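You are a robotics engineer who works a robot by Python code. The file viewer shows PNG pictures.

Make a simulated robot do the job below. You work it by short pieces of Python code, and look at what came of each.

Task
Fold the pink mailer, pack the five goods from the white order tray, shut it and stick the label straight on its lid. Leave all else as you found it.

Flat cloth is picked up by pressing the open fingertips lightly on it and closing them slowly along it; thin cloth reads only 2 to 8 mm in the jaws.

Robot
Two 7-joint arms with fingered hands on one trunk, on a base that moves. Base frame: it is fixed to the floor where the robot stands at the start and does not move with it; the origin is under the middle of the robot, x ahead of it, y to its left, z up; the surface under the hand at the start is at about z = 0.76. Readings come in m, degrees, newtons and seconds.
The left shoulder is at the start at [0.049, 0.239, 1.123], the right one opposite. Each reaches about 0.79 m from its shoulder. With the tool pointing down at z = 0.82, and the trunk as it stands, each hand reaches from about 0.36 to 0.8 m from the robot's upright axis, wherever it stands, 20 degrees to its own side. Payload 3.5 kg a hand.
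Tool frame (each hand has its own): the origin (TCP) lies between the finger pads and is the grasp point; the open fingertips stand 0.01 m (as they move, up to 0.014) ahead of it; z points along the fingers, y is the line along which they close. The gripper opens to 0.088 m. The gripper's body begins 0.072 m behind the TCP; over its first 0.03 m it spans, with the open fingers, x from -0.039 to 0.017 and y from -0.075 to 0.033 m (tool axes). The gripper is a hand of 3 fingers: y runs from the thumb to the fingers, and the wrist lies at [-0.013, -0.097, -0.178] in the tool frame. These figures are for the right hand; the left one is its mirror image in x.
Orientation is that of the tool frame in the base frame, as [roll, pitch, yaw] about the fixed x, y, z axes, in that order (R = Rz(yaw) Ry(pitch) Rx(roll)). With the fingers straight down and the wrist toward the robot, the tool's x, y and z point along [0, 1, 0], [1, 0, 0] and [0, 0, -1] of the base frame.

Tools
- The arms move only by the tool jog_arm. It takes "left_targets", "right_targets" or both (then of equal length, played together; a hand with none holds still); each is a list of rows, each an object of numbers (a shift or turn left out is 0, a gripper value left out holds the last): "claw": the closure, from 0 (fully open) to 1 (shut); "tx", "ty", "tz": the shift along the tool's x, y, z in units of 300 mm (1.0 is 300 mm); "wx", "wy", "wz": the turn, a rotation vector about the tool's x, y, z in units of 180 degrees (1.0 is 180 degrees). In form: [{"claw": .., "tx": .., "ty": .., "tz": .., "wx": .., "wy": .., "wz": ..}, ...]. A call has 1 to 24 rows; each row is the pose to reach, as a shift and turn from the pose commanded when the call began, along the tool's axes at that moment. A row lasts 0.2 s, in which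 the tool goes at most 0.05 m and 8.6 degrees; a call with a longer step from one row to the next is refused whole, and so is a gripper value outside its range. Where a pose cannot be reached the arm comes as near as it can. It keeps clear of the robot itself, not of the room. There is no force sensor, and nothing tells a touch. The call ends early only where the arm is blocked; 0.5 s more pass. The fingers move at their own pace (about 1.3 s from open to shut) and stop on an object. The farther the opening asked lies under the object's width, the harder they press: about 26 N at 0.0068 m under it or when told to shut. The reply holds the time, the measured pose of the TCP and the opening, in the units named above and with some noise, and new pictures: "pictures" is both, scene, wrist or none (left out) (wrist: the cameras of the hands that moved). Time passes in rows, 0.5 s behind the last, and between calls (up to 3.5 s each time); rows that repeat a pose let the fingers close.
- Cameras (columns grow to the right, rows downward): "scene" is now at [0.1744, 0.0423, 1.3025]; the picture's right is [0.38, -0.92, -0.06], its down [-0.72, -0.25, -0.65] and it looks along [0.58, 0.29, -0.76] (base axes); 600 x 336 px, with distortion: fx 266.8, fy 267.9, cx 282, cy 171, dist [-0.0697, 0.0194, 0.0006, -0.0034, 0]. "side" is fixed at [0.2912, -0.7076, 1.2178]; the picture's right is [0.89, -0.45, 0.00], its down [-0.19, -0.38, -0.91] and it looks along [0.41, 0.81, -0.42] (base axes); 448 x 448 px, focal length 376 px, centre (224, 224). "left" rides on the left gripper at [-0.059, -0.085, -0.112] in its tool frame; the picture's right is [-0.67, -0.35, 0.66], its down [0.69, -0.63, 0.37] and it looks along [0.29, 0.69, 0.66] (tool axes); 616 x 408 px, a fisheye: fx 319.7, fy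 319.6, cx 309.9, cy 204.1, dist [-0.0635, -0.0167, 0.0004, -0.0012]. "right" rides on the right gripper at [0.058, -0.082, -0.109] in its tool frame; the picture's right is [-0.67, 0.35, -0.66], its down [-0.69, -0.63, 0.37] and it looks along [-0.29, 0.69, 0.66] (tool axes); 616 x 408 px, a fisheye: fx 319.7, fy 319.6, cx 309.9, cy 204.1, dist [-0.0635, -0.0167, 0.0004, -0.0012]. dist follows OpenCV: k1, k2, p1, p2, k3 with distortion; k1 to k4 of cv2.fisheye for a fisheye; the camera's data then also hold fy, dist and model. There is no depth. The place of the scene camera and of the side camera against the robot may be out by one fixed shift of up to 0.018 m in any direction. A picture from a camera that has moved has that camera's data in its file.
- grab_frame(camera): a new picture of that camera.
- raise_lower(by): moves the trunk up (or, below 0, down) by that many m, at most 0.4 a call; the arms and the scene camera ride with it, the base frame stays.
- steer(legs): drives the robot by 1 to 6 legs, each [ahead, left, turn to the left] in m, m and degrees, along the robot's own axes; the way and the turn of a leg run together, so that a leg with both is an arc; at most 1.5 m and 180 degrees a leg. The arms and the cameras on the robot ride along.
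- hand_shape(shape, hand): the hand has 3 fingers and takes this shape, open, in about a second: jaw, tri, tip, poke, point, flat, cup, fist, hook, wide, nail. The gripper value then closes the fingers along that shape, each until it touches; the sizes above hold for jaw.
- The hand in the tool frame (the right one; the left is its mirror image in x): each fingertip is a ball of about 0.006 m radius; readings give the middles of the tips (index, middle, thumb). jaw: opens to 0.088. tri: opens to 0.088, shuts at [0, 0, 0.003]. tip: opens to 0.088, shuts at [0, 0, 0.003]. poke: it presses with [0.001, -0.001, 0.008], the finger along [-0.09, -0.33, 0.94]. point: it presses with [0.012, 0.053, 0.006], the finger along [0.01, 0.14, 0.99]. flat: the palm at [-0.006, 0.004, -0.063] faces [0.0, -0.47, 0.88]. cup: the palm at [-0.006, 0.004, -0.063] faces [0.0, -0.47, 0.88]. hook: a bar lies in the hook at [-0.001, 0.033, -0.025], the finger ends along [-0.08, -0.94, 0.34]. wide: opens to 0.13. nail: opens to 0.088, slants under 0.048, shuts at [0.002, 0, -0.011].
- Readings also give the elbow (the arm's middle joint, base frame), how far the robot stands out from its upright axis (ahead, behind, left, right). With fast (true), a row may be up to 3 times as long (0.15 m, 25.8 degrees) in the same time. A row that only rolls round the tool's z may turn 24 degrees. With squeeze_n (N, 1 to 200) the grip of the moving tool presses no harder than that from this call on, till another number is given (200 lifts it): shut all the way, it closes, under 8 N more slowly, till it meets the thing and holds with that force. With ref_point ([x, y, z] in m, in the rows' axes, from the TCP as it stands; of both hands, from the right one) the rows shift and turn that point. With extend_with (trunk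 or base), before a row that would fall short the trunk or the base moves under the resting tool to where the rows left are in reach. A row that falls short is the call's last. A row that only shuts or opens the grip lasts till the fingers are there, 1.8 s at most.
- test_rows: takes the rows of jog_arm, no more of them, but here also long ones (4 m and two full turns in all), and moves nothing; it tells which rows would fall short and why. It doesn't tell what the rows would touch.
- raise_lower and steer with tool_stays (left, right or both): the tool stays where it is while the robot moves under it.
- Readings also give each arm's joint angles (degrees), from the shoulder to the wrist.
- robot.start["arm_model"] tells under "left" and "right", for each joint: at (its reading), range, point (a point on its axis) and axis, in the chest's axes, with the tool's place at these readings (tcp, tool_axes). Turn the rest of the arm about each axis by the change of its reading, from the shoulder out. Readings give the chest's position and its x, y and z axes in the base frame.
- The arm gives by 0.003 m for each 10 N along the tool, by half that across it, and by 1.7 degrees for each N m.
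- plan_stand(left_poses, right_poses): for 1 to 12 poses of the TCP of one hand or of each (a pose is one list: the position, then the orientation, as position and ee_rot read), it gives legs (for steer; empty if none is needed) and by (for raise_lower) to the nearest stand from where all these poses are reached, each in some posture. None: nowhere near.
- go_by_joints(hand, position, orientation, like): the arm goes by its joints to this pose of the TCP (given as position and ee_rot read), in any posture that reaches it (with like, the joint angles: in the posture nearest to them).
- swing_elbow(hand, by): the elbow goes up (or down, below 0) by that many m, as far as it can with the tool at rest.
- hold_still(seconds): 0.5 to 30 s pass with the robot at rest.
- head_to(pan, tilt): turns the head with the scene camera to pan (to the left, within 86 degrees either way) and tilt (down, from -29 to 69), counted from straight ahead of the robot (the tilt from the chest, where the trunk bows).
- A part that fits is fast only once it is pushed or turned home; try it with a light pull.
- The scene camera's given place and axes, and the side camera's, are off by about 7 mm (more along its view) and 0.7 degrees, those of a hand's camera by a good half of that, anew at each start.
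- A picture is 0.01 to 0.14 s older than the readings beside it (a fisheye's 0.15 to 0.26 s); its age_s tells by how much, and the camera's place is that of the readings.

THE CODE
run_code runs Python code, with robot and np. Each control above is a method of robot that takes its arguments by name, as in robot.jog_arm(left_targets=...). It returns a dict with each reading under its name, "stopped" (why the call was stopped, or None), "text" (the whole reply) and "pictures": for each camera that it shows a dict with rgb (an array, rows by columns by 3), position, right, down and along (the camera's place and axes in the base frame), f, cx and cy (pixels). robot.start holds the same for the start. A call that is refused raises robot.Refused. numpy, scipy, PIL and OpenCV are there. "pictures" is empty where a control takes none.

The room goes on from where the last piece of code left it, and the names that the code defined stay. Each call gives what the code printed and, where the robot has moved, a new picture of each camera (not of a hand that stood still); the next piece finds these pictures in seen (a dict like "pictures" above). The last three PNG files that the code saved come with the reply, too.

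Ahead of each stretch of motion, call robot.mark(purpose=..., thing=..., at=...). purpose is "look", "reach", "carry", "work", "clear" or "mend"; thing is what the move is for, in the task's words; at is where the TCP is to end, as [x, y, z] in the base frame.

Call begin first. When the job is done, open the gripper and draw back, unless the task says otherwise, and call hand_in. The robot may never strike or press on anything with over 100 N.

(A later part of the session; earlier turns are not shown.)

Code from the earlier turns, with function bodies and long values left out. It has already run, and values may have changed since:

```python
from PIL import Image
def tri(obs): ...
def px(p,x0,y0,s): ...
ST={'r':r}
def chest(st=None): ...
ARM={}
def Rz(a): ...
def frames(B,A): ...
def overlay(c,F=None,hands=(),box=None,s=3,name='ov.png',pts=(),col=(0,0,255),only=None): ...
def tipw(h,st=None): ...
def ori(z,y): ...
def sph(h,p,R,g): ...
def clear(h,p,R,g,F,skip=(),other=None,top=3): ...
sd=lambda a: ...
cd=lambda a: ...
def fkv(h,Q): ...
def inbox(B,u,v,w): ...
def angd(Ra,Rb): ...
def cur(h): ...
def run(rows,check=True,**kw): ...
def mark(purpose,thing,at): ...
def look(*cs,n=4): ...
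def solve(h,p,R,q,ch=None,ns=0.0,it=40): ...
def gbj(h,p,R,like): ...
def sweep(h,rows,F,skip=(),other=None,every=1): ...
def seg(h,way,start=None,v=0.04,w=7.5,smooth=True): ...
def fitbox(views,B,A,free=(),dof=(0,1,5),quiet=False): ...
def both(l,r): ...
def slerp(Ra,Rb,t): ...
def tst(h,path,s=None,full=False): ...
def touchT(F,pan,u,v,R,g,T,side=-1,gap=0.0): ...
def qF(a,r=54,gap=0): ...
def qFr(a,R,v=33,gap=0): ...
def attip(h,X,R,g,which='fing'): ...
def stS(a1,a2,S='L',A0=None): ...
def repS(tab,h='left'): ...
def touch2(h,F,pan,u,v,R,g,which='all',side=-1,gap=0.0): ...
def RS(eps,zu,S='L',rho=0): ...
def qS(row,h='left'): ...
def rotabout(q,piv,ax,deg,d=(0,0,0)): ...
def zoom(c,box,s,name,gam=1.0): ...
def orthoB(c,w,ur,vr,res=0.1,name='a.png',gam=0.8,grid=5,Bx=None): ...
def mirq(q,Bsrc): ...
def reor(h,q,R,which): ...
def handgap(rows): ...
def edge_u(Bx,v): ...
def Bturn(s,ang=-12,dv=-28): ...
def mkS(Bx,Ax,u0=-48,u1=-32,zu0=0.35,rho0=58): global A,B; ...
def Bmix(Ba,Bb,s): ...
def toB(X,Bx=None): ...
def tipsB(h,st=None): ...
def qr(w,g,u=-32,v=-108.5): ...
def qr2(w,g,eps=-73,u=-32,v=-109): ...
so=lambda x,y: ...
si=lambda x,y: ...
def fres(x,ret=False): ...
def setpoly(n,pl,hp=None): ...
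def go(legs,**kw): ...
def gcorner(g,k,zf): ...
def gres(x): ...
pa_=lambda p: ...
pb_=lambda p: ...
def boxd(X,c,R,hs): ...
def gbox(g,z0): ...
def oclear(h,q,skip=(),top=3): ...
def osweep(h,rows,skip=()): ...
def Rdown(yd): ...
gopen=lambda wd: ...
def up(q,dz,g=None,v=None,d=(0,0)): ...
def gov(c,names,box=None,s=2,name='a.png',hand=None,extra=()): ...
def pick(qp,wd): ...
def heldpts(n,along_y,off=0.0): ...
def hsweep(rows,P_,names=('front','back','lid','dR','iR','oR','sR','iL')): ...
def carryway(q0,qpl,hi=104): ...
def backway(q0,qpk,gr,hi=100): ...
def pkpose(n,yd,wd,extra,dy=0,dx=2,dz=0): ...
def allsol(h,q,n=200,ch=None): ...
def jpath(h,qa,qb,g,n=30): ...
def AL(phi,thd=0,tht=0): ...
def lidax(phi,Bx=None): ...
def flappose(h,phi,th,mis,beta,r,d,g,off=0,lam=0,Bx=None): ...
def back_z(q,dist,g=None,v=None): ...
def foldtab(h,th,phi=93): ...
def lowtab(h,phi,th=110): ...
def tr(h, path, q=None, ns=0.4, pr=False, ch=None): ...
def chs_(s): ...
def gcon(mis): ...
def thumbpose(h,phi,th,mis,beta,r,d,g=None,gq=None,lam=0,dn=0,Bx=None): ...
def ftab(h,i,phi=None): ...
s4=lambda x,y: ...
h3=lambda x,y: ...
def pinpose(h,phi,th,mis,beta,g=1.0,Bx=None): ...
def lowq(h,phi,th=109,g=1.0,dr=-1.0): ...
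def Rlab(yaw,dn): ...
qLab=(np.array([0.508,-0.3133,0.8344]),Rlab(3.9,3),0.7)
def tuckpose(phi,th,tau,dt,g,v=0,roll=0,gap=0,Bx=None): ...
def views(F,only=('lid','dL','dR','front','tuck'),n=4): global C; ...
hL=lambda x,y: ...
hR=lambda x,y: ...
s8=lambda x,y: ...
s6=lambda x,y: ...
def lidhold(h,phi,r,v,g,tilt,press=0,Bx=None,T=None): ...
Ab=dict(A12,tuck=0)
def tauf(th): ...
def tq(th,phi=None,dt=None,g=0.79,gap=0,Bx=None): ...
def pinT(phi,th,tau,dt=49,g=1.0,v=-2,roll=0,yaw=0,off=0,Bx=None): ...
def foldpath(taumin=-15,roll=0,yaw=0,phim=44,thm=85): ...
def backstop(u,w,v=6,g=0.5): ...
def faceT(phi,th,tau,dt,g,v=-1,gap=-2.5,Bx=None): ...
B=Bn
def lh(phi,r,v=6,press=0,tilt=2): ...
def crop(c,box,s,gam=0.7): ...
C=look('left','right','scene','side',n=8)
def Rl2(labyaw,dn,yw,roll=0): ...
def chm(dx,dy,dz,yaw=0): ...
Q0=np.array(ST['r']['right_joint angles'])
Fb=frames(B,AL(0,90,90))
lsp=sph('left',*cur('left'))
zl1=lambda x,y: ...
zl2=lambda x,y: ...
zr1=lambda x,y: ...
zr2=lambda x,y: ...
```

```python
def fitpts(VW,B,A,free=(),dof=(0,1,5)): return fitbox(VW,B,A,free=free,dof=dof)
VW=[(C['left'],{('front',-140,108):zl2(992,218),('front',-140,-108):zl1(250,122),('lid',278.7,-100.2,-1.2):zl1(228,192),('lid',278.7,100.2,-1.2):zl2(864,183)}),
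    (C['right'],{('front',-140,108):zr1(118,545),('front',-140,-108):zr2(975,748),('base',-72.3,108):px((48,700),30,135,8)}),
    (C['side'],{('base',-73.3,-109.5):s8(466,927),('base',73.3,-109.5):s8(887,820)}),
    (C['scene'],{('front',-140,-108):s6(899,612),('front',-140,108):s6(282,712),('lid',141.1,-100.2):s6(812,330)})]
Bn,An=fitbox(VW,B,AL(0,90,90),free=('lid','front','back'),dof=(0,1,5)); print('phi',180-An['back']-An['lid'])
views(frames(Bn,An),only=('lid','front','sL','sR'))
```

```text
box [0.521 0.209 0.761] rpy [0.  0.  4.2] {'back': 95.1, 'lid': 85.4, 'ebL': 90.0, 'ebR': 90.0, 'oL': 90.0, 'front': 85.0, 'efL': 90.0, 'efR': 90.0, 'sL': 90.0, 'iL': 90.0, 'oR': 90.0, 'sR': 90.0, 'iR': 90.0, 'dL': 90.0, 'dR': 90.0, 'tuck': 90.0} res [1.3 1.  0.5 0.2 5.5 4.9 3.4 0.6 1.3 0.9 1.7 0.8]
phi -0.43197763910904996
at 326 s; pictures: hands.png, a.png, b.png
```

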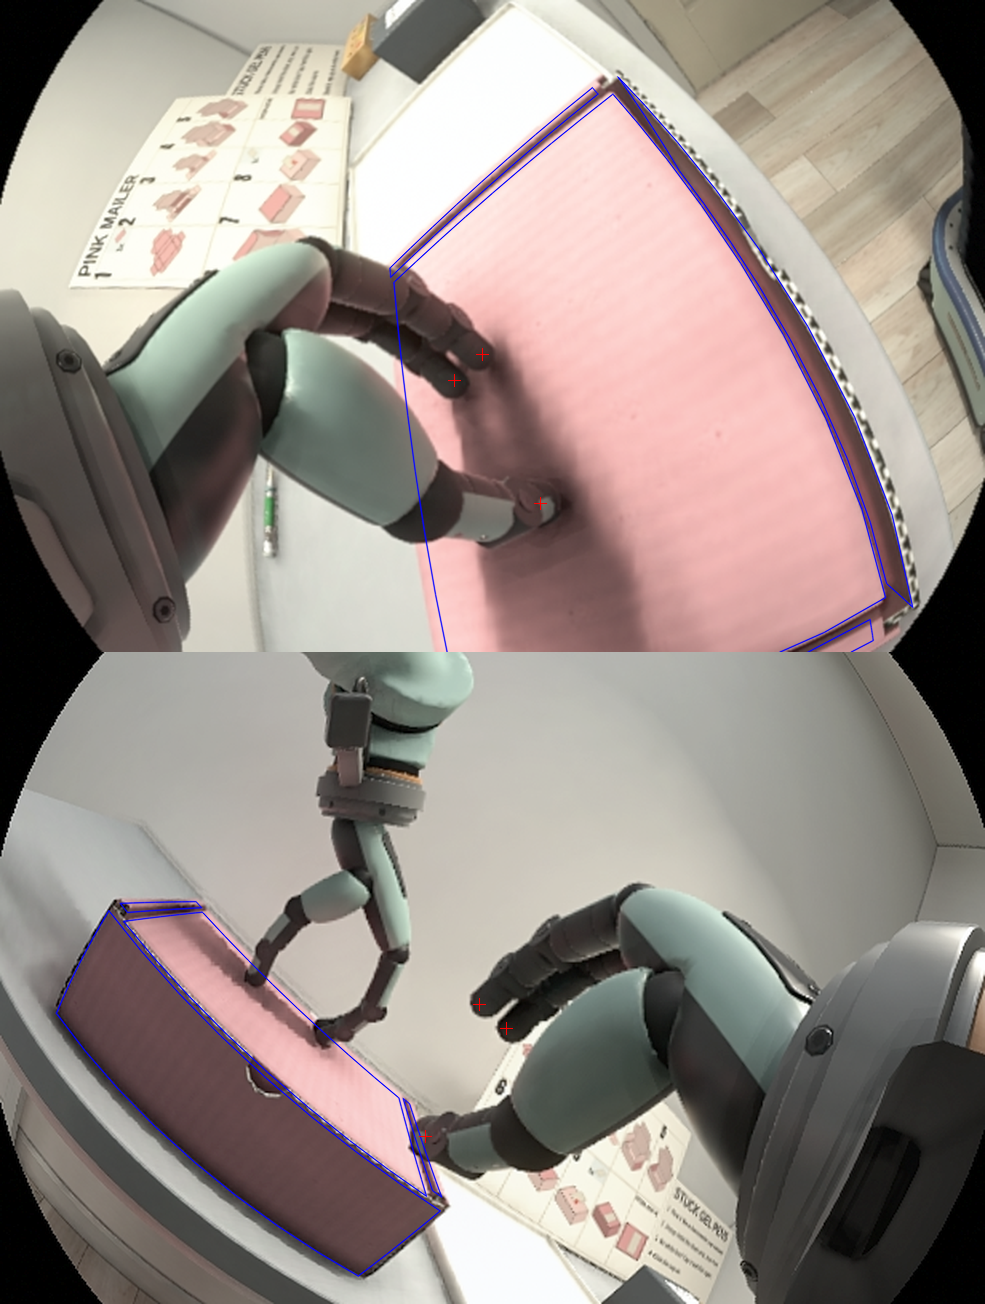

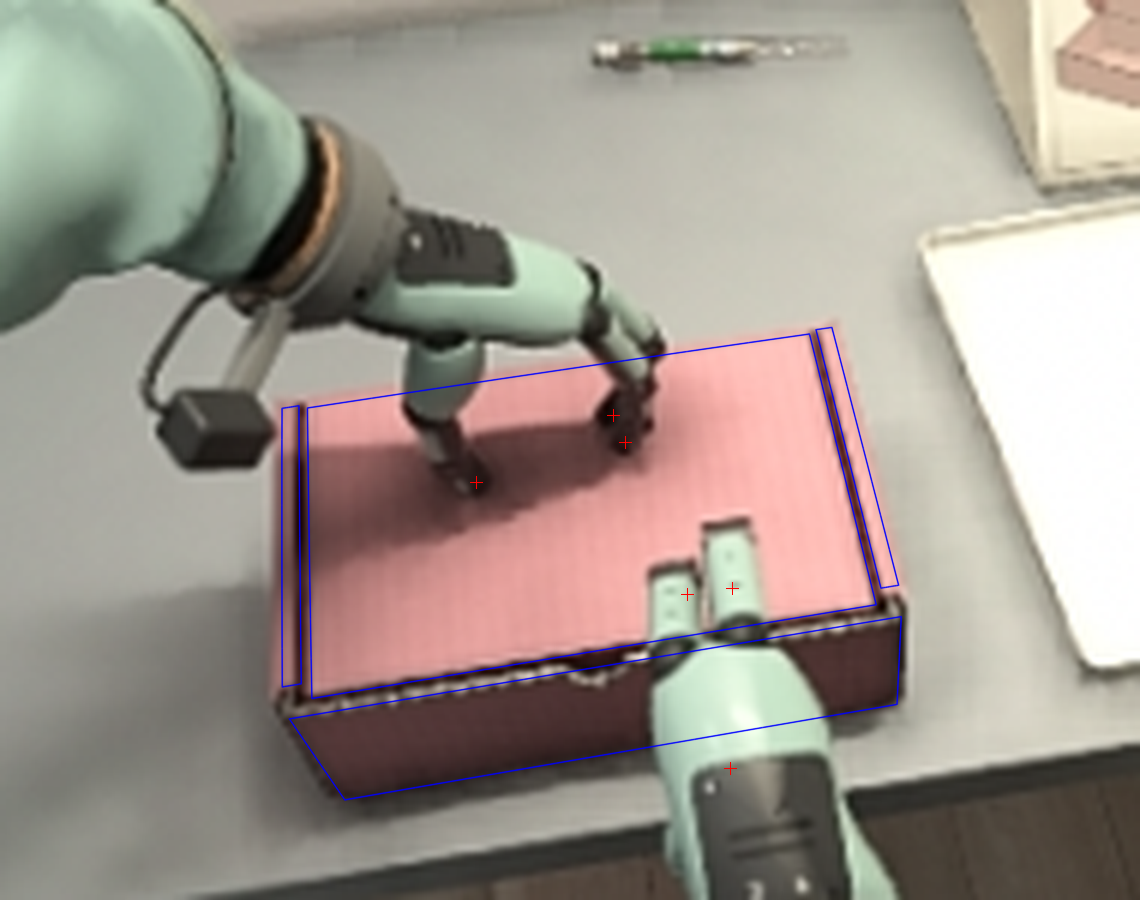

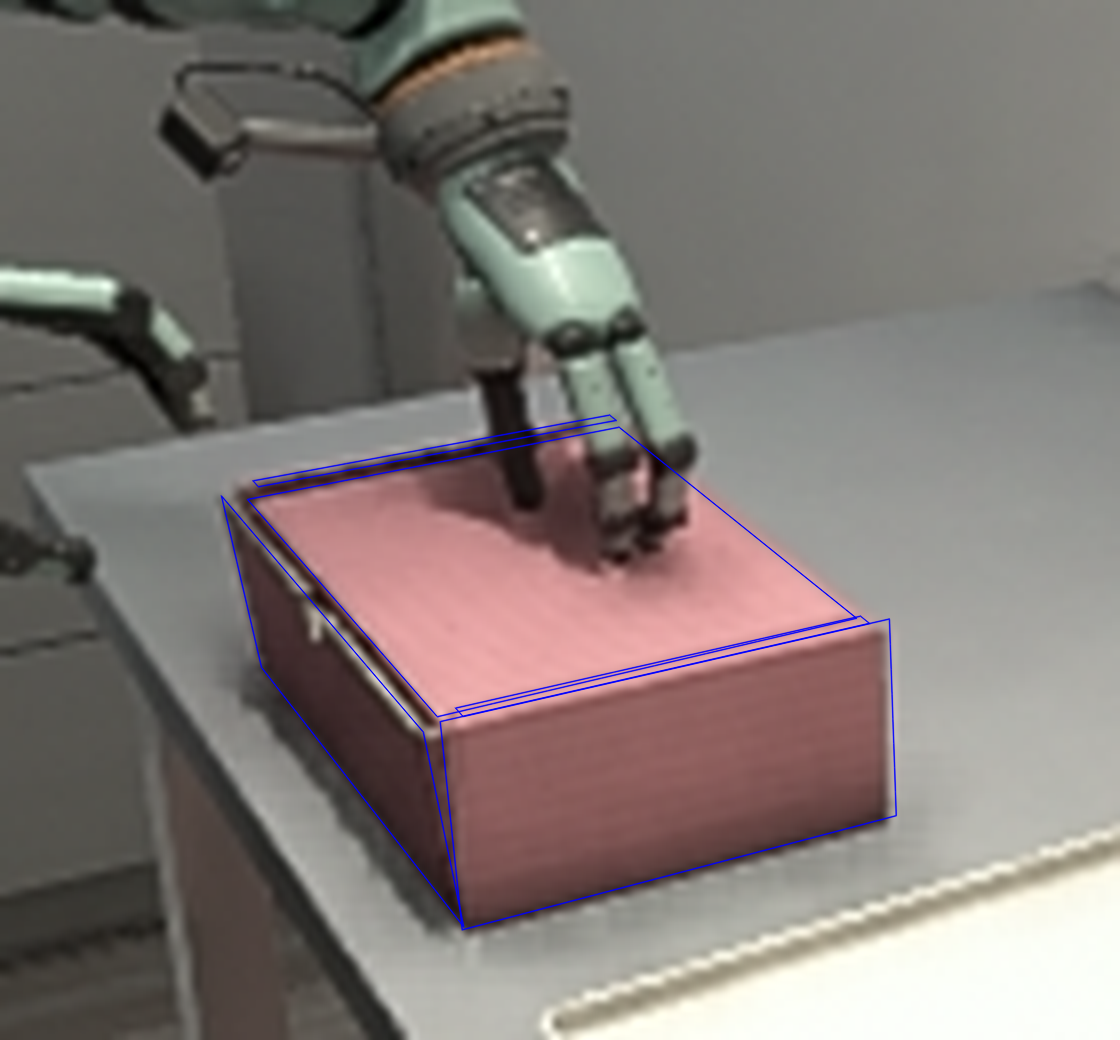

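```python
B=Bn; Ab['front']=86.0; Ab['back']=94.0
def stripq(dw,u=0,v=106.3): 
    R=B[1]@ori((sd(1),0,-cd(1)),(0,-1,0)); return attip('left',inbox(B,u,v,72.5+6+dw),R,0.5,'fing')
q=cur('left')
l4=seg('left',[up(q,0.014),(0.5*(q[0]+stripq(16)[0])+np.array([0,0,0.018]),slerp(q[1],stripq(0)[1],0.5),0.5),stripq(12)],v=0.025)
print([np.round(toB(x[0])[0]) for x in l4])
mark('reach','left side wall of the pink mailer',l4[-1][0])
run({'left':l4})
views(frames(B,AL(0,90,90)),only=('lid','front','sL','sR'))
print(tipsB('left'))
```

```text
[array([14., 17., 88.]), array([10., 42., 99.]), array([  7.,  68., 105.]), array([  4.,  89., 104.]), array([  1., 111., 101.]), array([ -2., 134.,  93.])]
left p [0.509 0.343 0.853] dp mm [ 0.2 -0.2 -1.9] dR 0.3 w 0.044 q [61.3, 53.6, -45.8, 80.7, 124.7, -82.3, -33.8]
t 328.6 chest [-0.0188, 0.1525, 1.1212] None
[[ -6.868 105.694  88.359]
 [  7.123 105.315  89.005]
 [ -1.042 160.802  88.373]]
at 329 s; pictures: scene, left, side, hands.png, a.png, b.png
```

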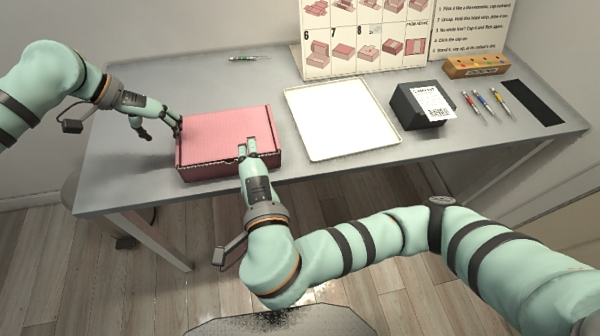

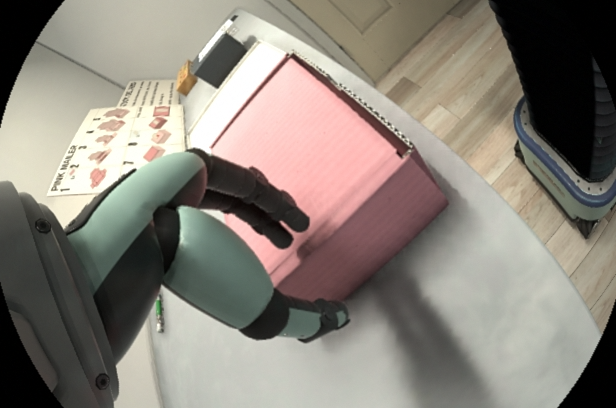

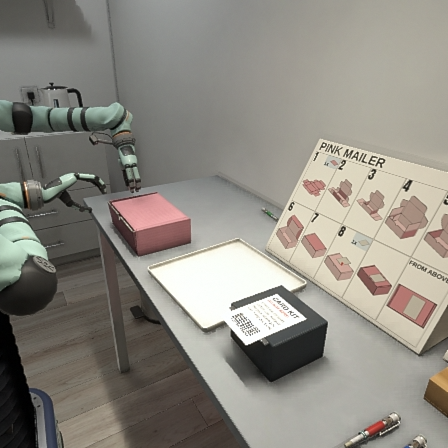

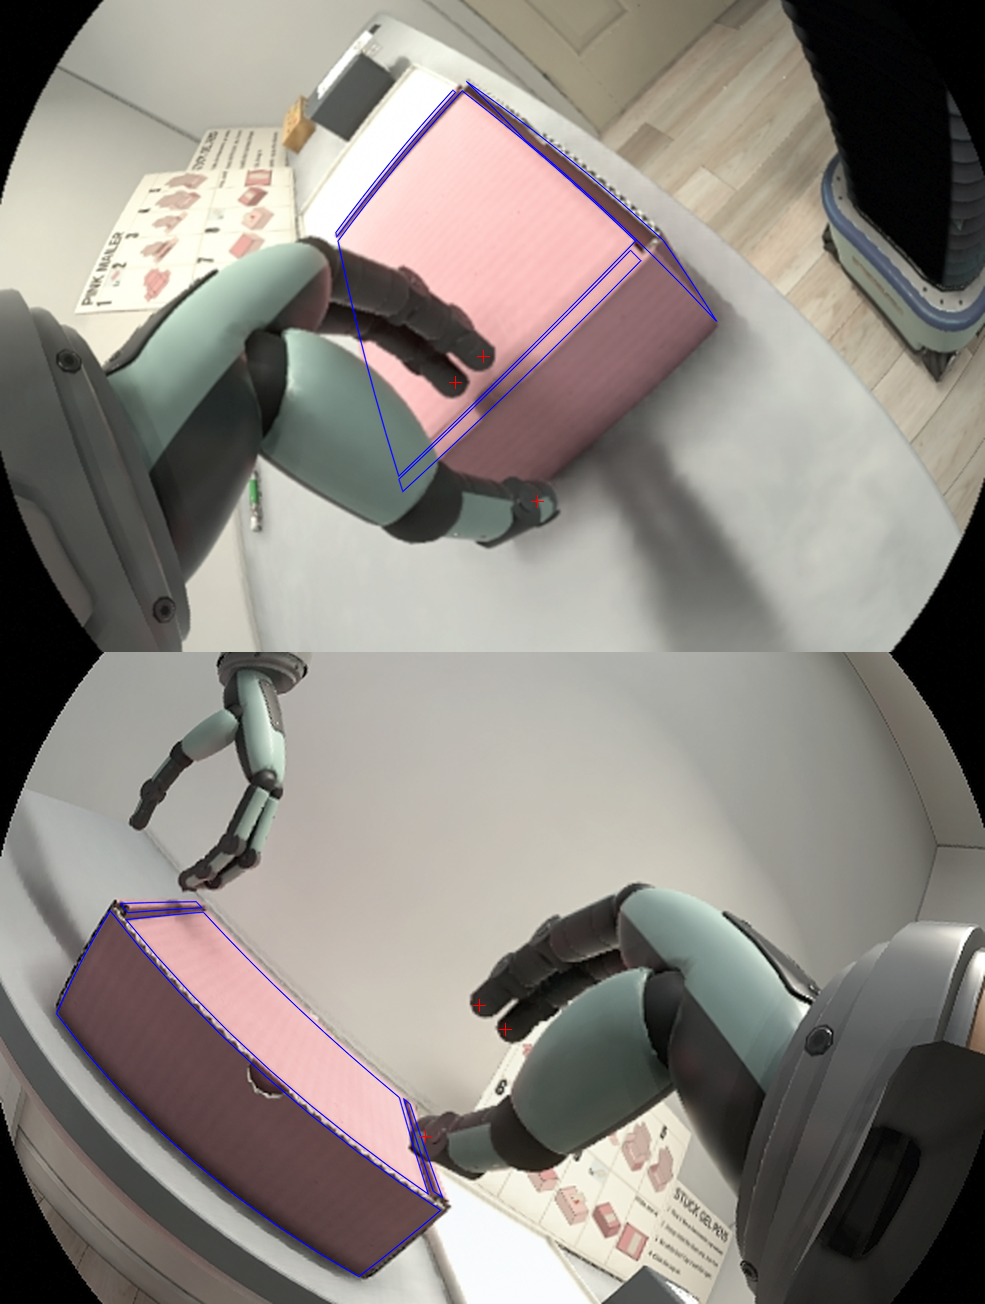

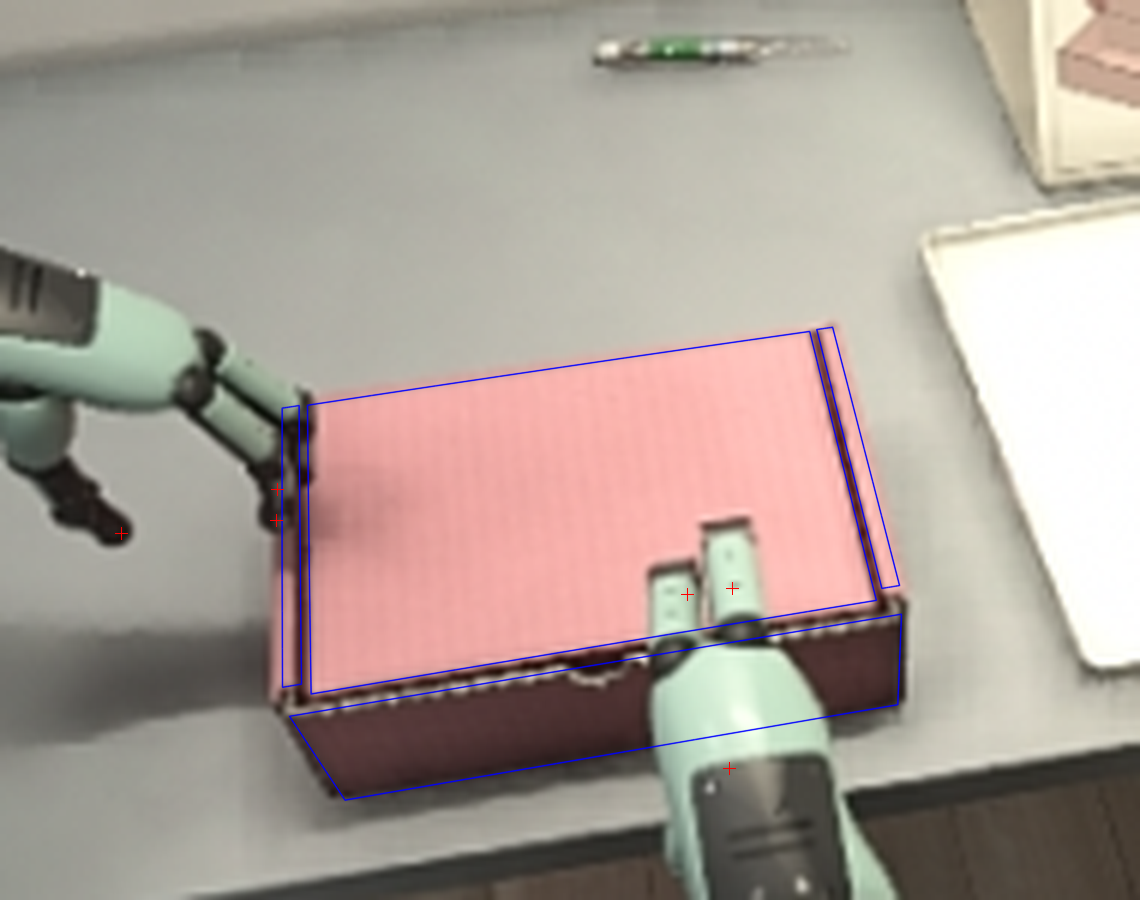

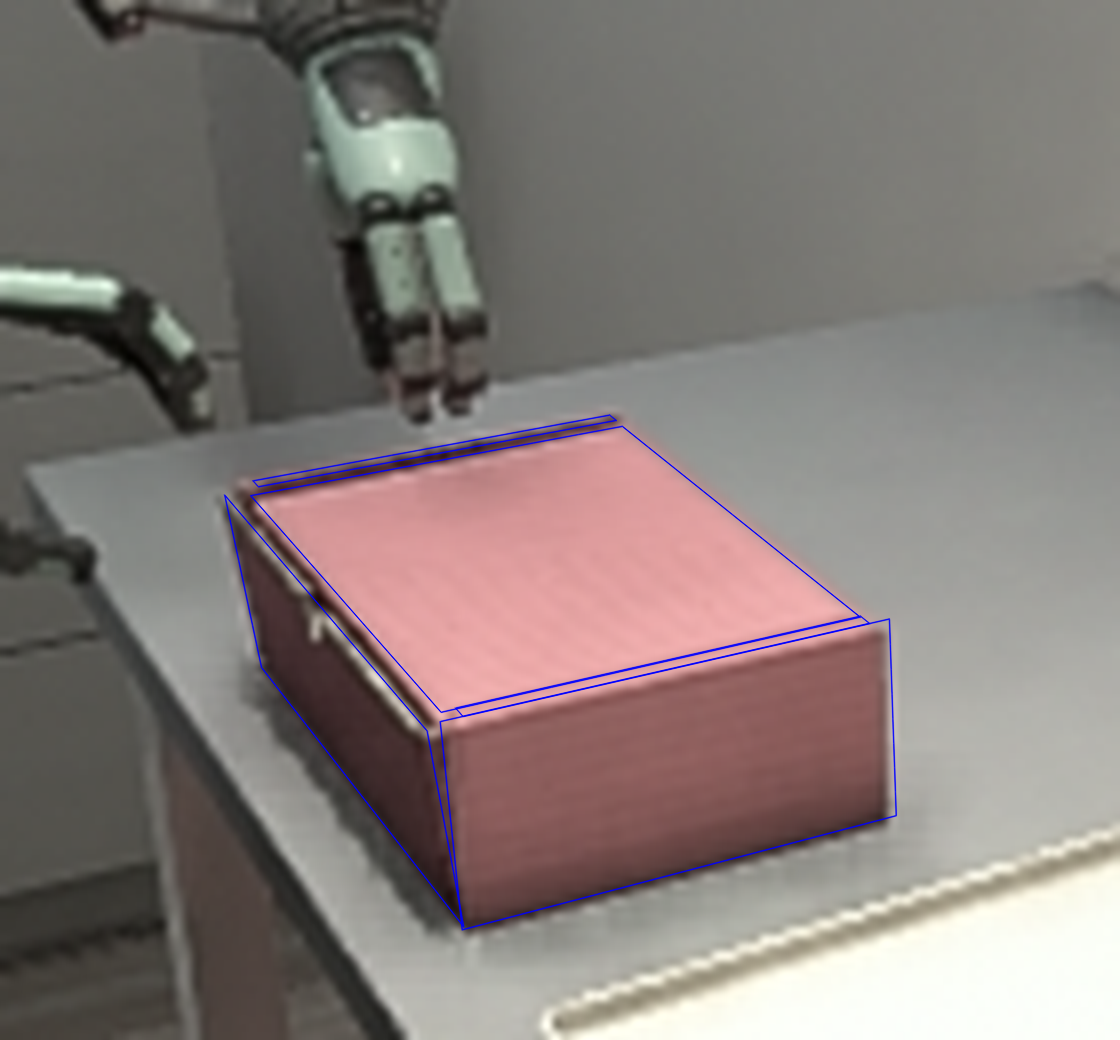

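```python
Cb=look('right','side',n=10)
l5=seg('left',[stripq(2),stripq(-4.5)],v=0.005)
mark('work','left side wall of the pink mailer',l5[-1][0])
run({'left':l5}); print(tipsB('left'))
Cd=look('right','side',n=10)
Image.fromarray(np.vstack([crop(Cb['right'],(60,135,150,180),12),crop(Cd['right'],(60,135,150,180),12)])).save('z.png')
```

```text
left p [0.511 0.342 0.842] dp mm [ 1.7 -1.2  4.3] dR 0.8 w 0.044 q [60.1, 52.5, -45.5, 79.4, 123.8, -81.3, -35.7]
t 329.7 chest [-0.0207, 0.1524, 1.1216] None
[[ -5.342 104.55   78.237]
 [  8.649 104.223  78.935]
 [  0.3   159.676  77.888]]
at 330 s; pictures: scene, left, side, z.png
```

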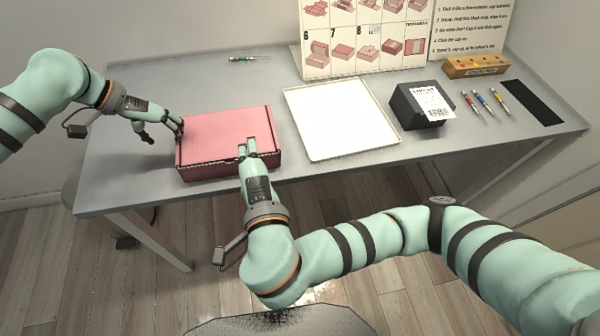

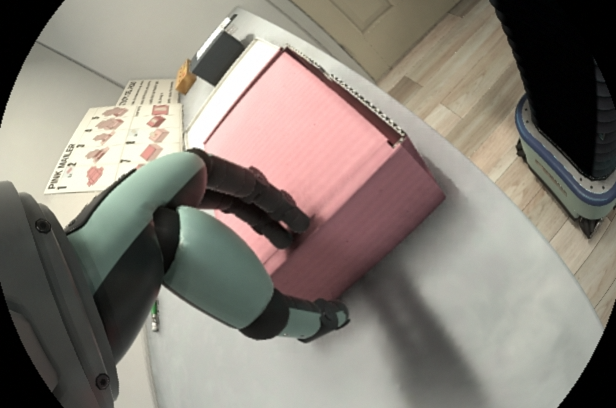

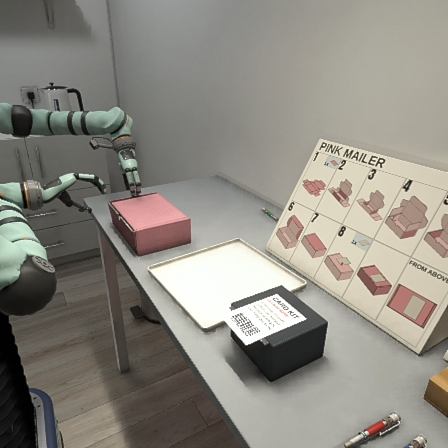

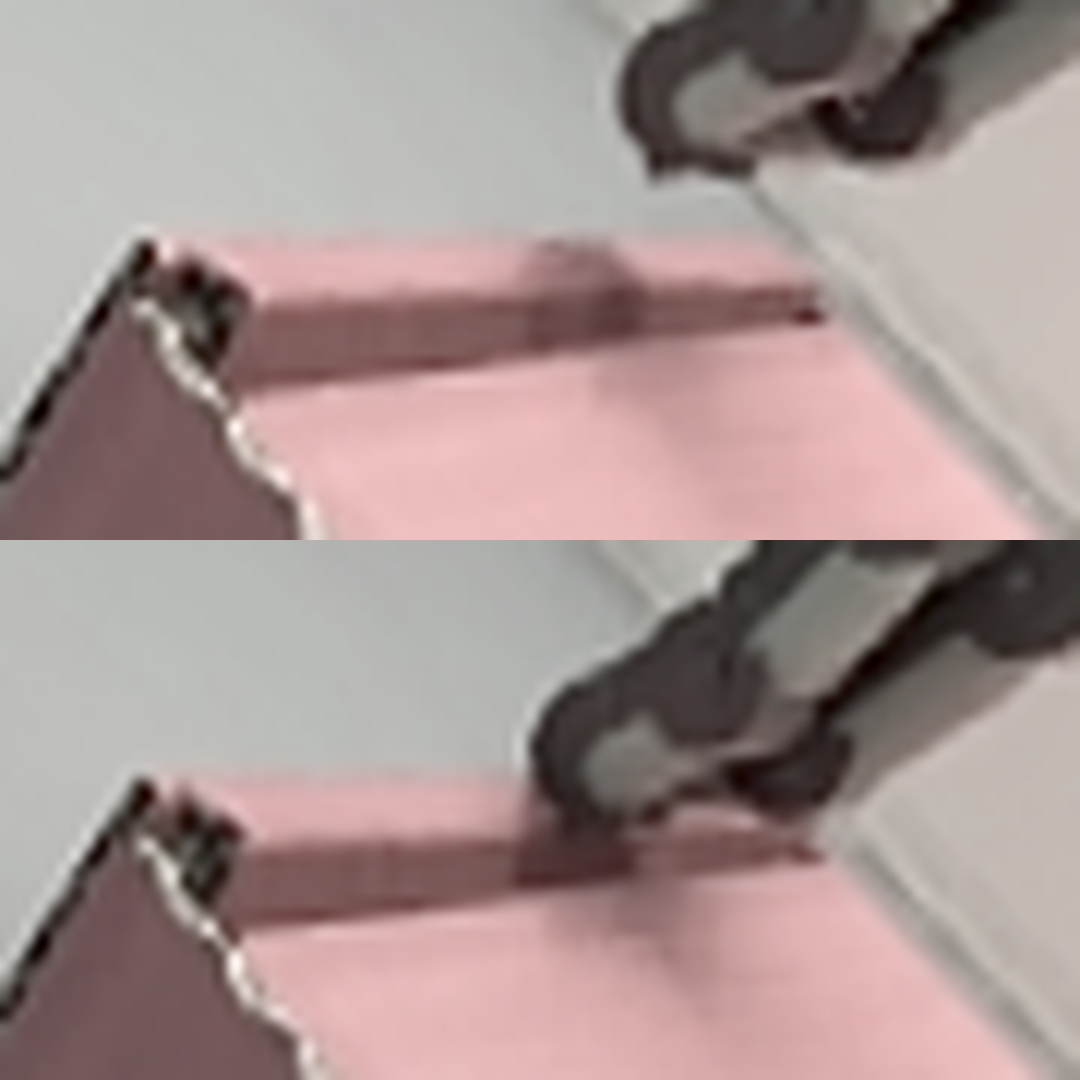

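```python
Q0=np.array(ST['r']['right_joint angles']); Fb=frames(B,AL(0,90,90))
qH=(inbox(B,42,45,150),B[1]@ori((sd(1),0,-cd(1)),(0,-1,0)),0.5); lsp=sph('left',*qH)
q=cur('right')
for mid in (None,(0.37,0.07,0.92)):
  Qs=Q0 if mid is None else tr('right',[q,(np.array(mid),q[1],0.6)])[0]
  for pre_p in ((0.40,-0.31,0.88),(0.40,-0.31,0.91)):
    for like in ([0,19,26,84,-30,55,29],[-5,28,17,88,-15,54,22]):
      R=Rl2(3.9,10,5); Qp,e,mg=solve('right',np.array(pre_p),R,like,ns=0.0,it=60)
      P=jpath('right',Qs,Qp,0.6,n=25); X=np.array([p[0] for p in P]); L=np.linalg.norm(np.diff(X,axis=0),axis=1).sum(); A=sum(angd(a[1],b[1]) for a,b in zip(P[:-1],P[1:]))
      print(mid,pre_p,Qp.round(),'len %.2f turn %.0f'%(L,A),'x',X[:,0].min().round(2),X[:,0].max().round(2),'z',X[:,2].min().round(2),X[:,2].max().round(2),osweep('right',P)[0],sweep('right',{'right':P},Fb,other=lsp)[0])
```

```text
None (0.4, -0.31, 0.88) [ -7.  24.  25.  93. -28.  49.  40.] len 0.60 turn 69 x 0.38 0.53 z 0.86 0.9 ((48.6, 'label', 'thb'), 22) ((8.3, 'iR', 'thb'), 9)
None (0.4, -0.31, 0.88) [-10.  31.  18.  93. -12.  48.  28.] len 0.60 turn 76 x 0.38 0.51 z 0.82 0.9 ((20.5, 'rimL', 'thb'), 13) ((-8.2, 'front', 'thb'), 9)
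None (0.4, -0.31, 0.91) [ -9.  26.  26.  99. -27.  44.  44.] len 0.59 turn 70 x 0.38 0.53 z 0.87 0.91 ((59.9, 'label', 'thb'), 22) ((16.2, 'sR', 'thb'), 9)
None (0.4, -0.31, 0.91) [-11.  33.  20.  99. -10.  43.  31.] len 0.59 turn 76 x 0.38 0.51 z 0.83 0.91 ((33.1, 'rimL', 'thb'), 13) ((-7.7, 'efR', 'thb'), 9)
(0.37, 0.07, 0.92) (0.4, -0.31, 0.88) [ -7.  24.  25.  93. -28.  49.  40.] len 0.53 turn 56 x 0.37 0.52 z 0.88 0.92 ((52.8, 'label', 'thb'), 22) ((46.7, 'oR', 'thb'), 7)
(0.37, 0.07, 0.92) (0.4, -0.31, 0.88) [-10.  31.  18.  93. -12.  48.  28.] len 0.52 turn 64 x 0.37 0.5 z 0.85 0.92 ((52.4, 'rimN', 'thb'), 17) ((32.0, 'oR', 'thb'), 8)
(0.37, 0.07, 0.92) (0.4, -0.31, 0.91) [ -9.  26.  26.  99. -27.  44.  44.] len 0.52 turn 56 x 0.37 0.51 z 0.9 0.92 ((68.4, 'label', 'thb'), 22) ((54.7, 'oR', 'thb'), 7)
(0.37, 0.07, 0.92) (0.4, -0.31, 0.91) [-11.  33.  20.  99. -10.  43.  31.] len 0.51 turn 63 x 0.37 0.49 z 0.86 0.92 ((66.4, 'rimN', 'thb'), 12) ((39.9, 'oR', 'thb'), 8)
at 330 s; pictures: none, as the robot has not moved
```

```python
ql=cur('left'); q=cur('right')
l6=seg('left',[up(ql,0.022),qH],v=0.03)
r6=seg('right',[(np.array([0.37,0.05,0.925]),q[1],0.62)],v=0.03)
mark('reach','label',(0.40,-0.31,0.88))
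if run(both(l6,r6)):
    gbj('right',np.array([0.40,-0.31,0.88]),Rl2(3.9,10,5),[-7,24,25,93,-28,49,40])
    print(ST['r']['stopped'], ST['r']['right_elbow'])
```

```text
left p [0.56  0.257 0.912] dp mm [ 0.2 -0.5  0.8] dR 0.3 w 0.0438 q [76.2, 40.9, -49.2, 66.4, 124.7, -86.7, -27.4]
right p [0.37  0.049 0.924] dp mm [ 0.5 -0.8 -0.8] dR 0.3 w 0.0345 q [31.1, 40.4, -62.6, 144.3, -12.4, -106.9, 103.8]
t 332.2 chest [-0.0189, 0.1514, 1.123] None
Traceback (most recent call last):
  File "code261", line 6, in <module>
    gbj('right',np.array([0.40,-0.31,0.88]),Rl2(3.9,10,5),[-7,24,25,93,-28,49,40])
    ~~~^^^^^^^^^^^^^^^^^^^^^^^^^^^^^^^^^^^^^^^^^^^^^^^^^^^^^^^^^^^^^^^^^^^^^^^^^^^
  File "code32", line 3, in gbj
    r=robot.go_by_joints(hand=h,position=[float(a) for a in p],orientation=[float(a) for a in rpy(R)],like=[float(a) for a in like]); ST['r']=r; CMD[h]=(np.array(p),R); show()
Refused: it found no way there; nothing moved
at 332 s; pictures: scene, right, left, side
```

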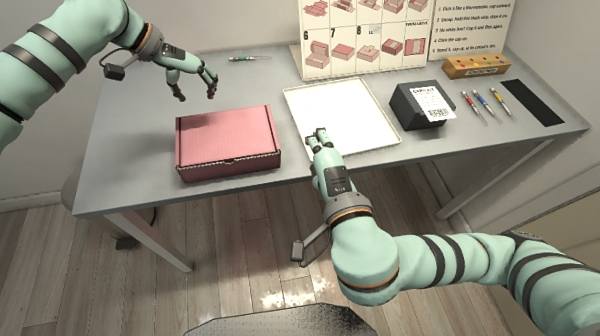

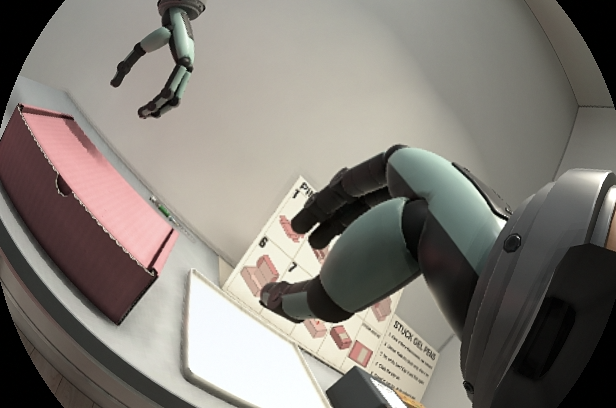

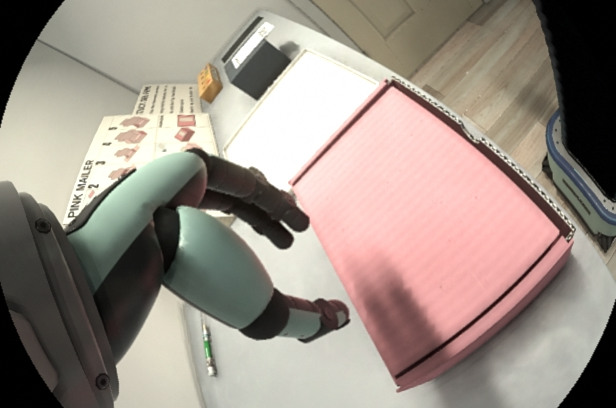

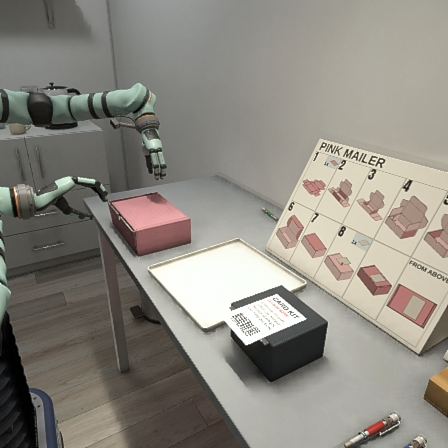

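```python
Q0=np.array(ST['r']['right_joint angles']); print(ARM['right']['lim'], ST['r']['right_elbow'])
cands=[]
for pre_p in ((0.40,-0.31,0.90),(0.42,-0.31,0.93),(0.40,-0.31,0.96)):
  for like in ([0,19,26,84,-30,55,29],[-5,28,17,88,-15,54,22],[-8,38,8,90,0,55,12],[-11,47,1,90,18,60,0]):
      R=Rl2(3.9,12,5); Qp,e,mg=solve('right',np.array(pre_p),R,like,ns=0.0,it=60)
      P=jpath('right',Q0,Qp,0.6,n=25); X=np.array([p[0] for p in P]); L=np.linalg.norm(np.diff(X,axis=0),axis=1).sum(); A=sum(angd(a[1],b[1]) for a,b in zip(P[:-1],P[1:]))
      ch=chest(); el=ch[1]@fkv('right',Qp[None])[2][0,3]+ch[0]
      print(len(cands),pre_p,Qp.round(),'elb',el.round(2),'len %.2f turn %.0f'%(L,A),'x',X[:,0].max().round(2),'z',X[:,2].min().round(2),osweep('right',P)[0],sweep('right',{'right':P},Fb)[0]); cands.append((np.array(pre_p),R,Qp))
```

```text
[[ -66.  170.]
 [ -23.  147.]
 [-147.  147.]
 [   2.  144.]
 [-164.  164.]
 [-164.  164.]
 [-172.  172.]] [0.1508, -0.2498, 0.8928]
0 (0.4, -0.31, 0.9) [ -9.  26.  26.  99. -27.  43.  45.] elb [-0.05 -0.23  0.86] len 0.47 turn 41 x 0.5 z 0.9 ((64.9, 'label', 'thb'), 21) ((81.2, 'oR', 'thb'), 6)
1 (0.4, -0.31, 0.9) [-12.  33.  19.  99. -10.  42.  32.] elb [-0.06 -0.26  0.88] len 0.46 turn 50 x 0.48 z 0.86 ((64.3, 'rimN', 'thb'), 15) ((71.4, 'oR', 'thb'), 7)
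2 (0.4, -0.31, 0.9) [-14.  41.  13.  98.   7.  43.  18.] elb [-0.06 -0.29  0.91] len 0.47 turn 64 x 0.46 z 0.83 ((37.4, 'rimN', 'thb'), 14) ((43.3, 'table', 'thb'), 14)
3 (0.4, -0.31, 0.9) [-16.  50.   5.  98.  25.  49.   2.] elb [-0.06 -0.32  0.94] len 0.50 turn 83 x 0.43 z 0.79 ((30.8, 'rimN', 'mid'), 13) ((25.5, 'table', 'thb'), 15)
4 (0.42, -0.31, 0.93) [ -7.  29.  25. 101. -26.  36.  49.] elb [-0.04 -0.25  0.86] len 0.46 turn 40 x 0.5 z 0.92 ((75.1, 'label', 'thb'), 22) ((87.4, 'oR', 'thb'), 6)
5 (0.42, -0.31, 0.93) [-10.  35.  20. 101.  -8.  35.  36.] elb [-0.05 -0.27  0.88] len 0.46 turn 47 x 0.49 z 0.88 ((69.8, 'label', 'thb'), 21) ((77.4, 'oR', 'thb'), 7)
6 (0.42, -0.31, 0.93) [-12.  43.  14. 101.  10.  37.  20.] elb [-0.05 -0.3   0.91] len 0.47 turn 62 x 0.47 z 0.84 ((48.7, 'rimN', 'thb'), 13) ((57.9, 'table', 'thb'), 13)
7 (0.42, -0.31, 0.93) [-14.  52.   7. 101.  29.  43.   3.] elb [-0.05 -0.33  0.94] len 0.49 turn 81 x 0.45 z 0.81 ((40.3, 'rimN', 'mid'), 12) ((31.7, 'table', 'thb'), 13)
8 (0.4, -0.31, 0.96) [-11.  31.  28. 108. -24.  32.  54.] elb [-0.06 -0.26  0.88] len 0.45 turn 42 x 0.49 z 0.92 ((101.4, 'label', 'thb'), 21) ((94.5, 'oR', 'thb'), 6)
9 (0.4, -0.31, 0.96) [-14.  37.  23. 108.  -5.  31.  39.] elb [-0.07 -0.28  0.9 ] len 0.45 turn 48 x 0.47 z 0.89 ((90.6, 'rimN', 'thb'), 12) ((85.5, 'oR', 'thb'), 6)
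10 (0.4, -0.31, 0.96) [-17.  44.  19. 108.  14.  33.  22.] elb [-0.07 -0.3   0.92] len 0.46 turn 61 x 0.45 z 0.85 ((64.7, 'rimN', 'thb'), 12) ((69.0, 'table', 'thb'), 12)
11 (0.4, -0.31, 0.96) [-20.  53.  12. 108.  33.  40.   3.] elb [-0.07 -0.33  0.96] len 0.48 turn 81 x 0.43 z 0.82 ((53.8, 'rimN', 'mid'), 11) ((48.9, 'table', 'thb'), 13)
at 332 s; pictures: none, as the robot has not moved
```

```python
for i in (4,5,1,9):
    p_,R_,Q_=cands[i]
    try:
        mark('reach','label',p_); gbj('right',p_,R_,Q_); print('went',i,ST['r']['stopped'],ST['r']['right_elbow']); break
    except robot.Refused as e: print(i,e)
```

```text
4 it found no way there; nothing moved
5 it found no way there; nothing moved
1 it found no way there; nothing moved
9 it found no way there; nothing moved
at 332 s; pictures: scene, side
```

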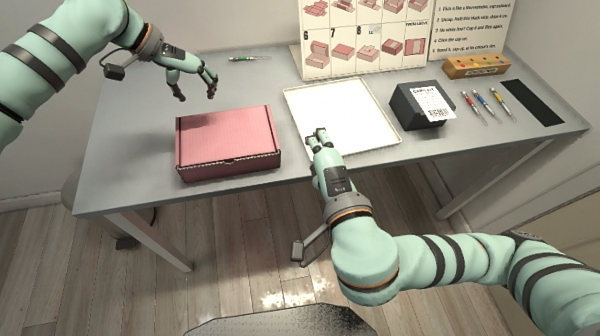

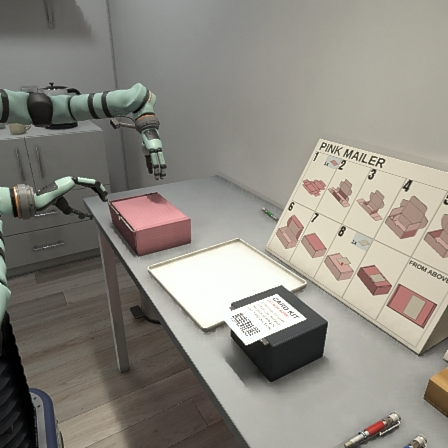

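```python
q=cur('right')
for p_ in ((0.44,-0.05,0.92),(0.46,-0.10,0.92),(0.45,-0.15,0.93)):
  for dn in (41,30):
    qq=(np.array(p_),Rl2(2.8,dn,0),0.62); a=tr('right',[q,qq]); 
    pe,R_,Q_=cands[4]; P=jpath('right',a[0],Q_,0.6,n=25); X=np.array([p[0] for p in P]); L=np.linalg.norm(np.diff(X,axis=0),axis=1).sum(); A=sum(angd(a_[1],b[1]) for a_,b in zip(P[:-1],P[1:]))
    print(p_,dn,a,tst('right',[qq])[:40],'len %.2f turn %.0f'%(L,A),'x',X[:,0].max().round(2),'z',X[:,2].min().round(2),osweep('right',P)[0])
```

```text
(0.44, -0.05, 0.92) 41 (array([ 25.,  60., -45., 138., -11., -79., 106.]), np.float64(3.0), 1, array([ 0.12, -0.33,  0.96])) OK len 0.33 turn 38 x 0.5 z 0.92 ((82.1, 'label', 'thb'), 21)
(0.44, -0.05, 0.92) 30 (array([ 27.,  61., -55., 133., -30., -81., 121.]), np.float64(0.0), 2, array([ 0.13, -0.33,  0.97])) OK len 0.33 turn 36 x 0.51 z 0.9 ((73.8, 'label', 'thb'), 21)
(0.46, -0.1, 0.92) 41 (array([ 22.,  69., -39., 134., -13., -68., 110.]), np.float64(6.3), 1, array([ 0.1 , -0.36,  1.  ])) OK len 0.28 turn 39 x 0.5 z 0.92 ((84.5, 'label', 'thb'), 21)
(0.46, -0.1, 0.92) 30 (array([ 23.,  69., -48., 130., -33., -72., 126.]), np.float64(0.0), 1, array([ 0.11, -0.36,  1.  ])) OK len 0.28 turn 37 x 0.5 z 0.91 ((75.0, 'label', 'thb'), 21)
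(0.45, -0.15, 0.93) 41 (array([  6.,  72., -21., 134., -15., -54., 106.]), np.float64(17.0), 1, array([ 0.05, -0.37,  1.01])) OK len 0.21 turn 35 x 0.48 z 0.93 ((89.0, 'label', 'thb'), 20)
(0.45, -0.15, 0.93) 30 (array([ 10.,  74., -34., 130., -38., -62., 129.]), np.float64(10.7), 1, array([ 0.06, -0.37,  1.02])) OK len 0.22 turn 35 x 0.49 z 0.91 ((74.7, 'label', 'thb'), 19)
at 332 s; pictures: scene, side
```

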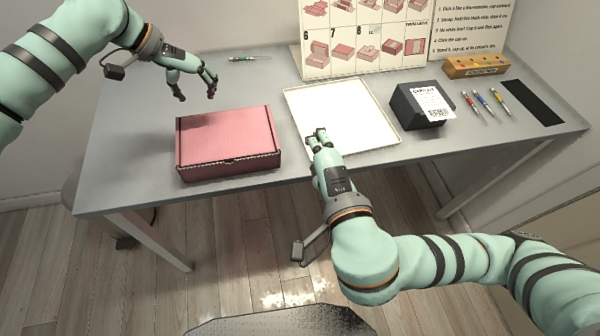

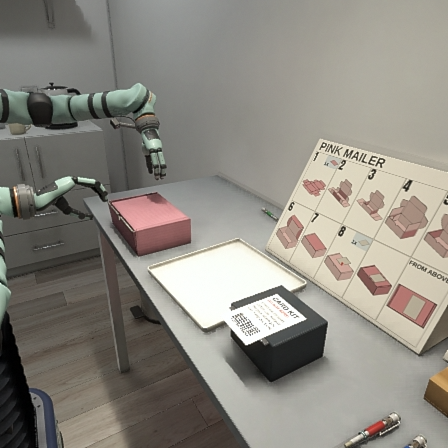

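```python
mark('reach','label',cands[4][0])
if run({'right':seg('right',[(np.array([0.45,-0.03,0.92]),Rl2(2.8,30,0),0.62)],v=0.035)}):
  Q0=np.array(ST['r']['right_joint angles'])
  for i in (4,5,9):
    p_,R_,Q_=cands[i]; P=jpath('right',Q0,Q_,0.6,n=25); print(i,osweep('right',P)[0],sweep('right',{'right':P},Fb)[0])
    try:
        gbj('right',p_,R_,Q_); print('went',i,ST['r']['stopped'],ST['r']['right_elbow']); break
    except robot.Refused as e: print(i,e)
```

```text
right p [ 0.45  -0.032  0.92 ] dp mm [-0.1 -1.8 -0.2] dR 0.5 w 0.0345 q [32.7, 59.7, -58.7, 132.3, -26.7, -84.9, 120.8]
t 333.6 chest [-0.0188, 0.1512, 1.1231] None
4 ((74.8, 'label', 'thb'), 21) ((125.1, 'table', 'thb'), 6)
left p [0.56  0.257 0.911] dp mm [ 0.2 -0.5 -0.4] dR 0.3 w 0.0438 q [76.2, 40.8, -49.2, 66.1, 124.7, -86.7, -27.5]
right p [ 0.42  -0.311  0.929] dp mm [-0.4 -0.6 -0.6] dR 0.4 w 0.0345 q [-12.0, 42.2, 15.0, 101.2, 9.5, 36.4, 21.6]
t 336.5 chest [-0.0202, 0.1502, 1.1225] None
went 4 None [-0.0514, -0.2966, 0.9082]
at 336 s; pictures: scene, right, side
```

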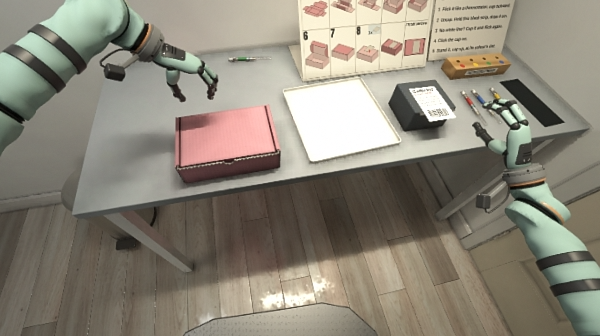

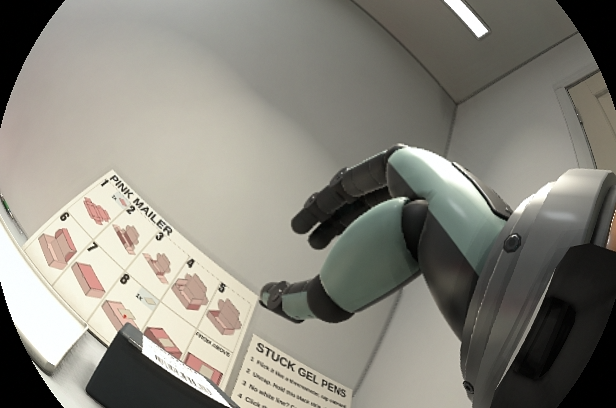

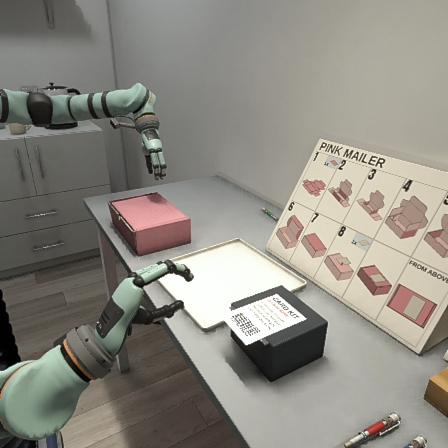

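```python
RL=Rl2(3.9,5,0); eu=Rz(3.9)@np.array([1,0,0.]); ev=Rz(3.9)@np.array([0,1,0.])
edge=np.array([0.4973,-0.31405,0.8344])
pre=(edge-0.026*eu+np.array([0,0,0.001]),RL,0.72)
r7=seg('right',[(edge-0.05*eu+np.array([0,0,0.025]),slerp(cur('right')[1],RL,0.8),0.7),pre],v=0.028)
print(osweep('right',r7),sweep('right',{'right':r7},None)[0])
mark('reach','label',edge+0.008*eu)
run({'right':r7})
C=look('right','scene','side',n=6)
LC=np.array([0.5549,-0.3101,0.8344]); cor=[LC+a*0.05775*eu+b*0.0391*ev for a,b in((-1,1),(-1,-1),(1,-1),(1,1))]
overlay(C['right'],None,(),(150,100,480,408),3.2,'ov.png',pts=cor+list(tipw('right'))+[edge])
overlay(C['side'],None,(),(170,260,340,390),6,'b.png',pts=cor+list(tipw('right')))
overlay(C['scene'],None,(),(380,60,500,160),8,'a.png',pts=cor+list(tipw('right')))
print(tipw('right'))
```

```text
[((22.1, 'label', 'mid'), 3), ((39.9, 'label', 'thb'), 2), ((57.9, 'label', 'thb'), 1)] ((48.8, 'table', 'thb'), 3)
right p [ 0.472 -0.315  0.838] dp mm [0.2 0.6 2.2] dR 0.1 w 0.0222 q [5.5, 32.4, 7.7, 70.6, -3.2, 61.2, 7.3]
t 338.0 chest [-0.0202, 0.1505, 1.1225] None
[[ 0.477 -0.31   0.855]
 [ 0.477 -0.324  0.855]
 [ 0.473 -0.316  0.819]]
at 338 s; pictures: scene, right, side, ov.png, b.png, a.png
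```

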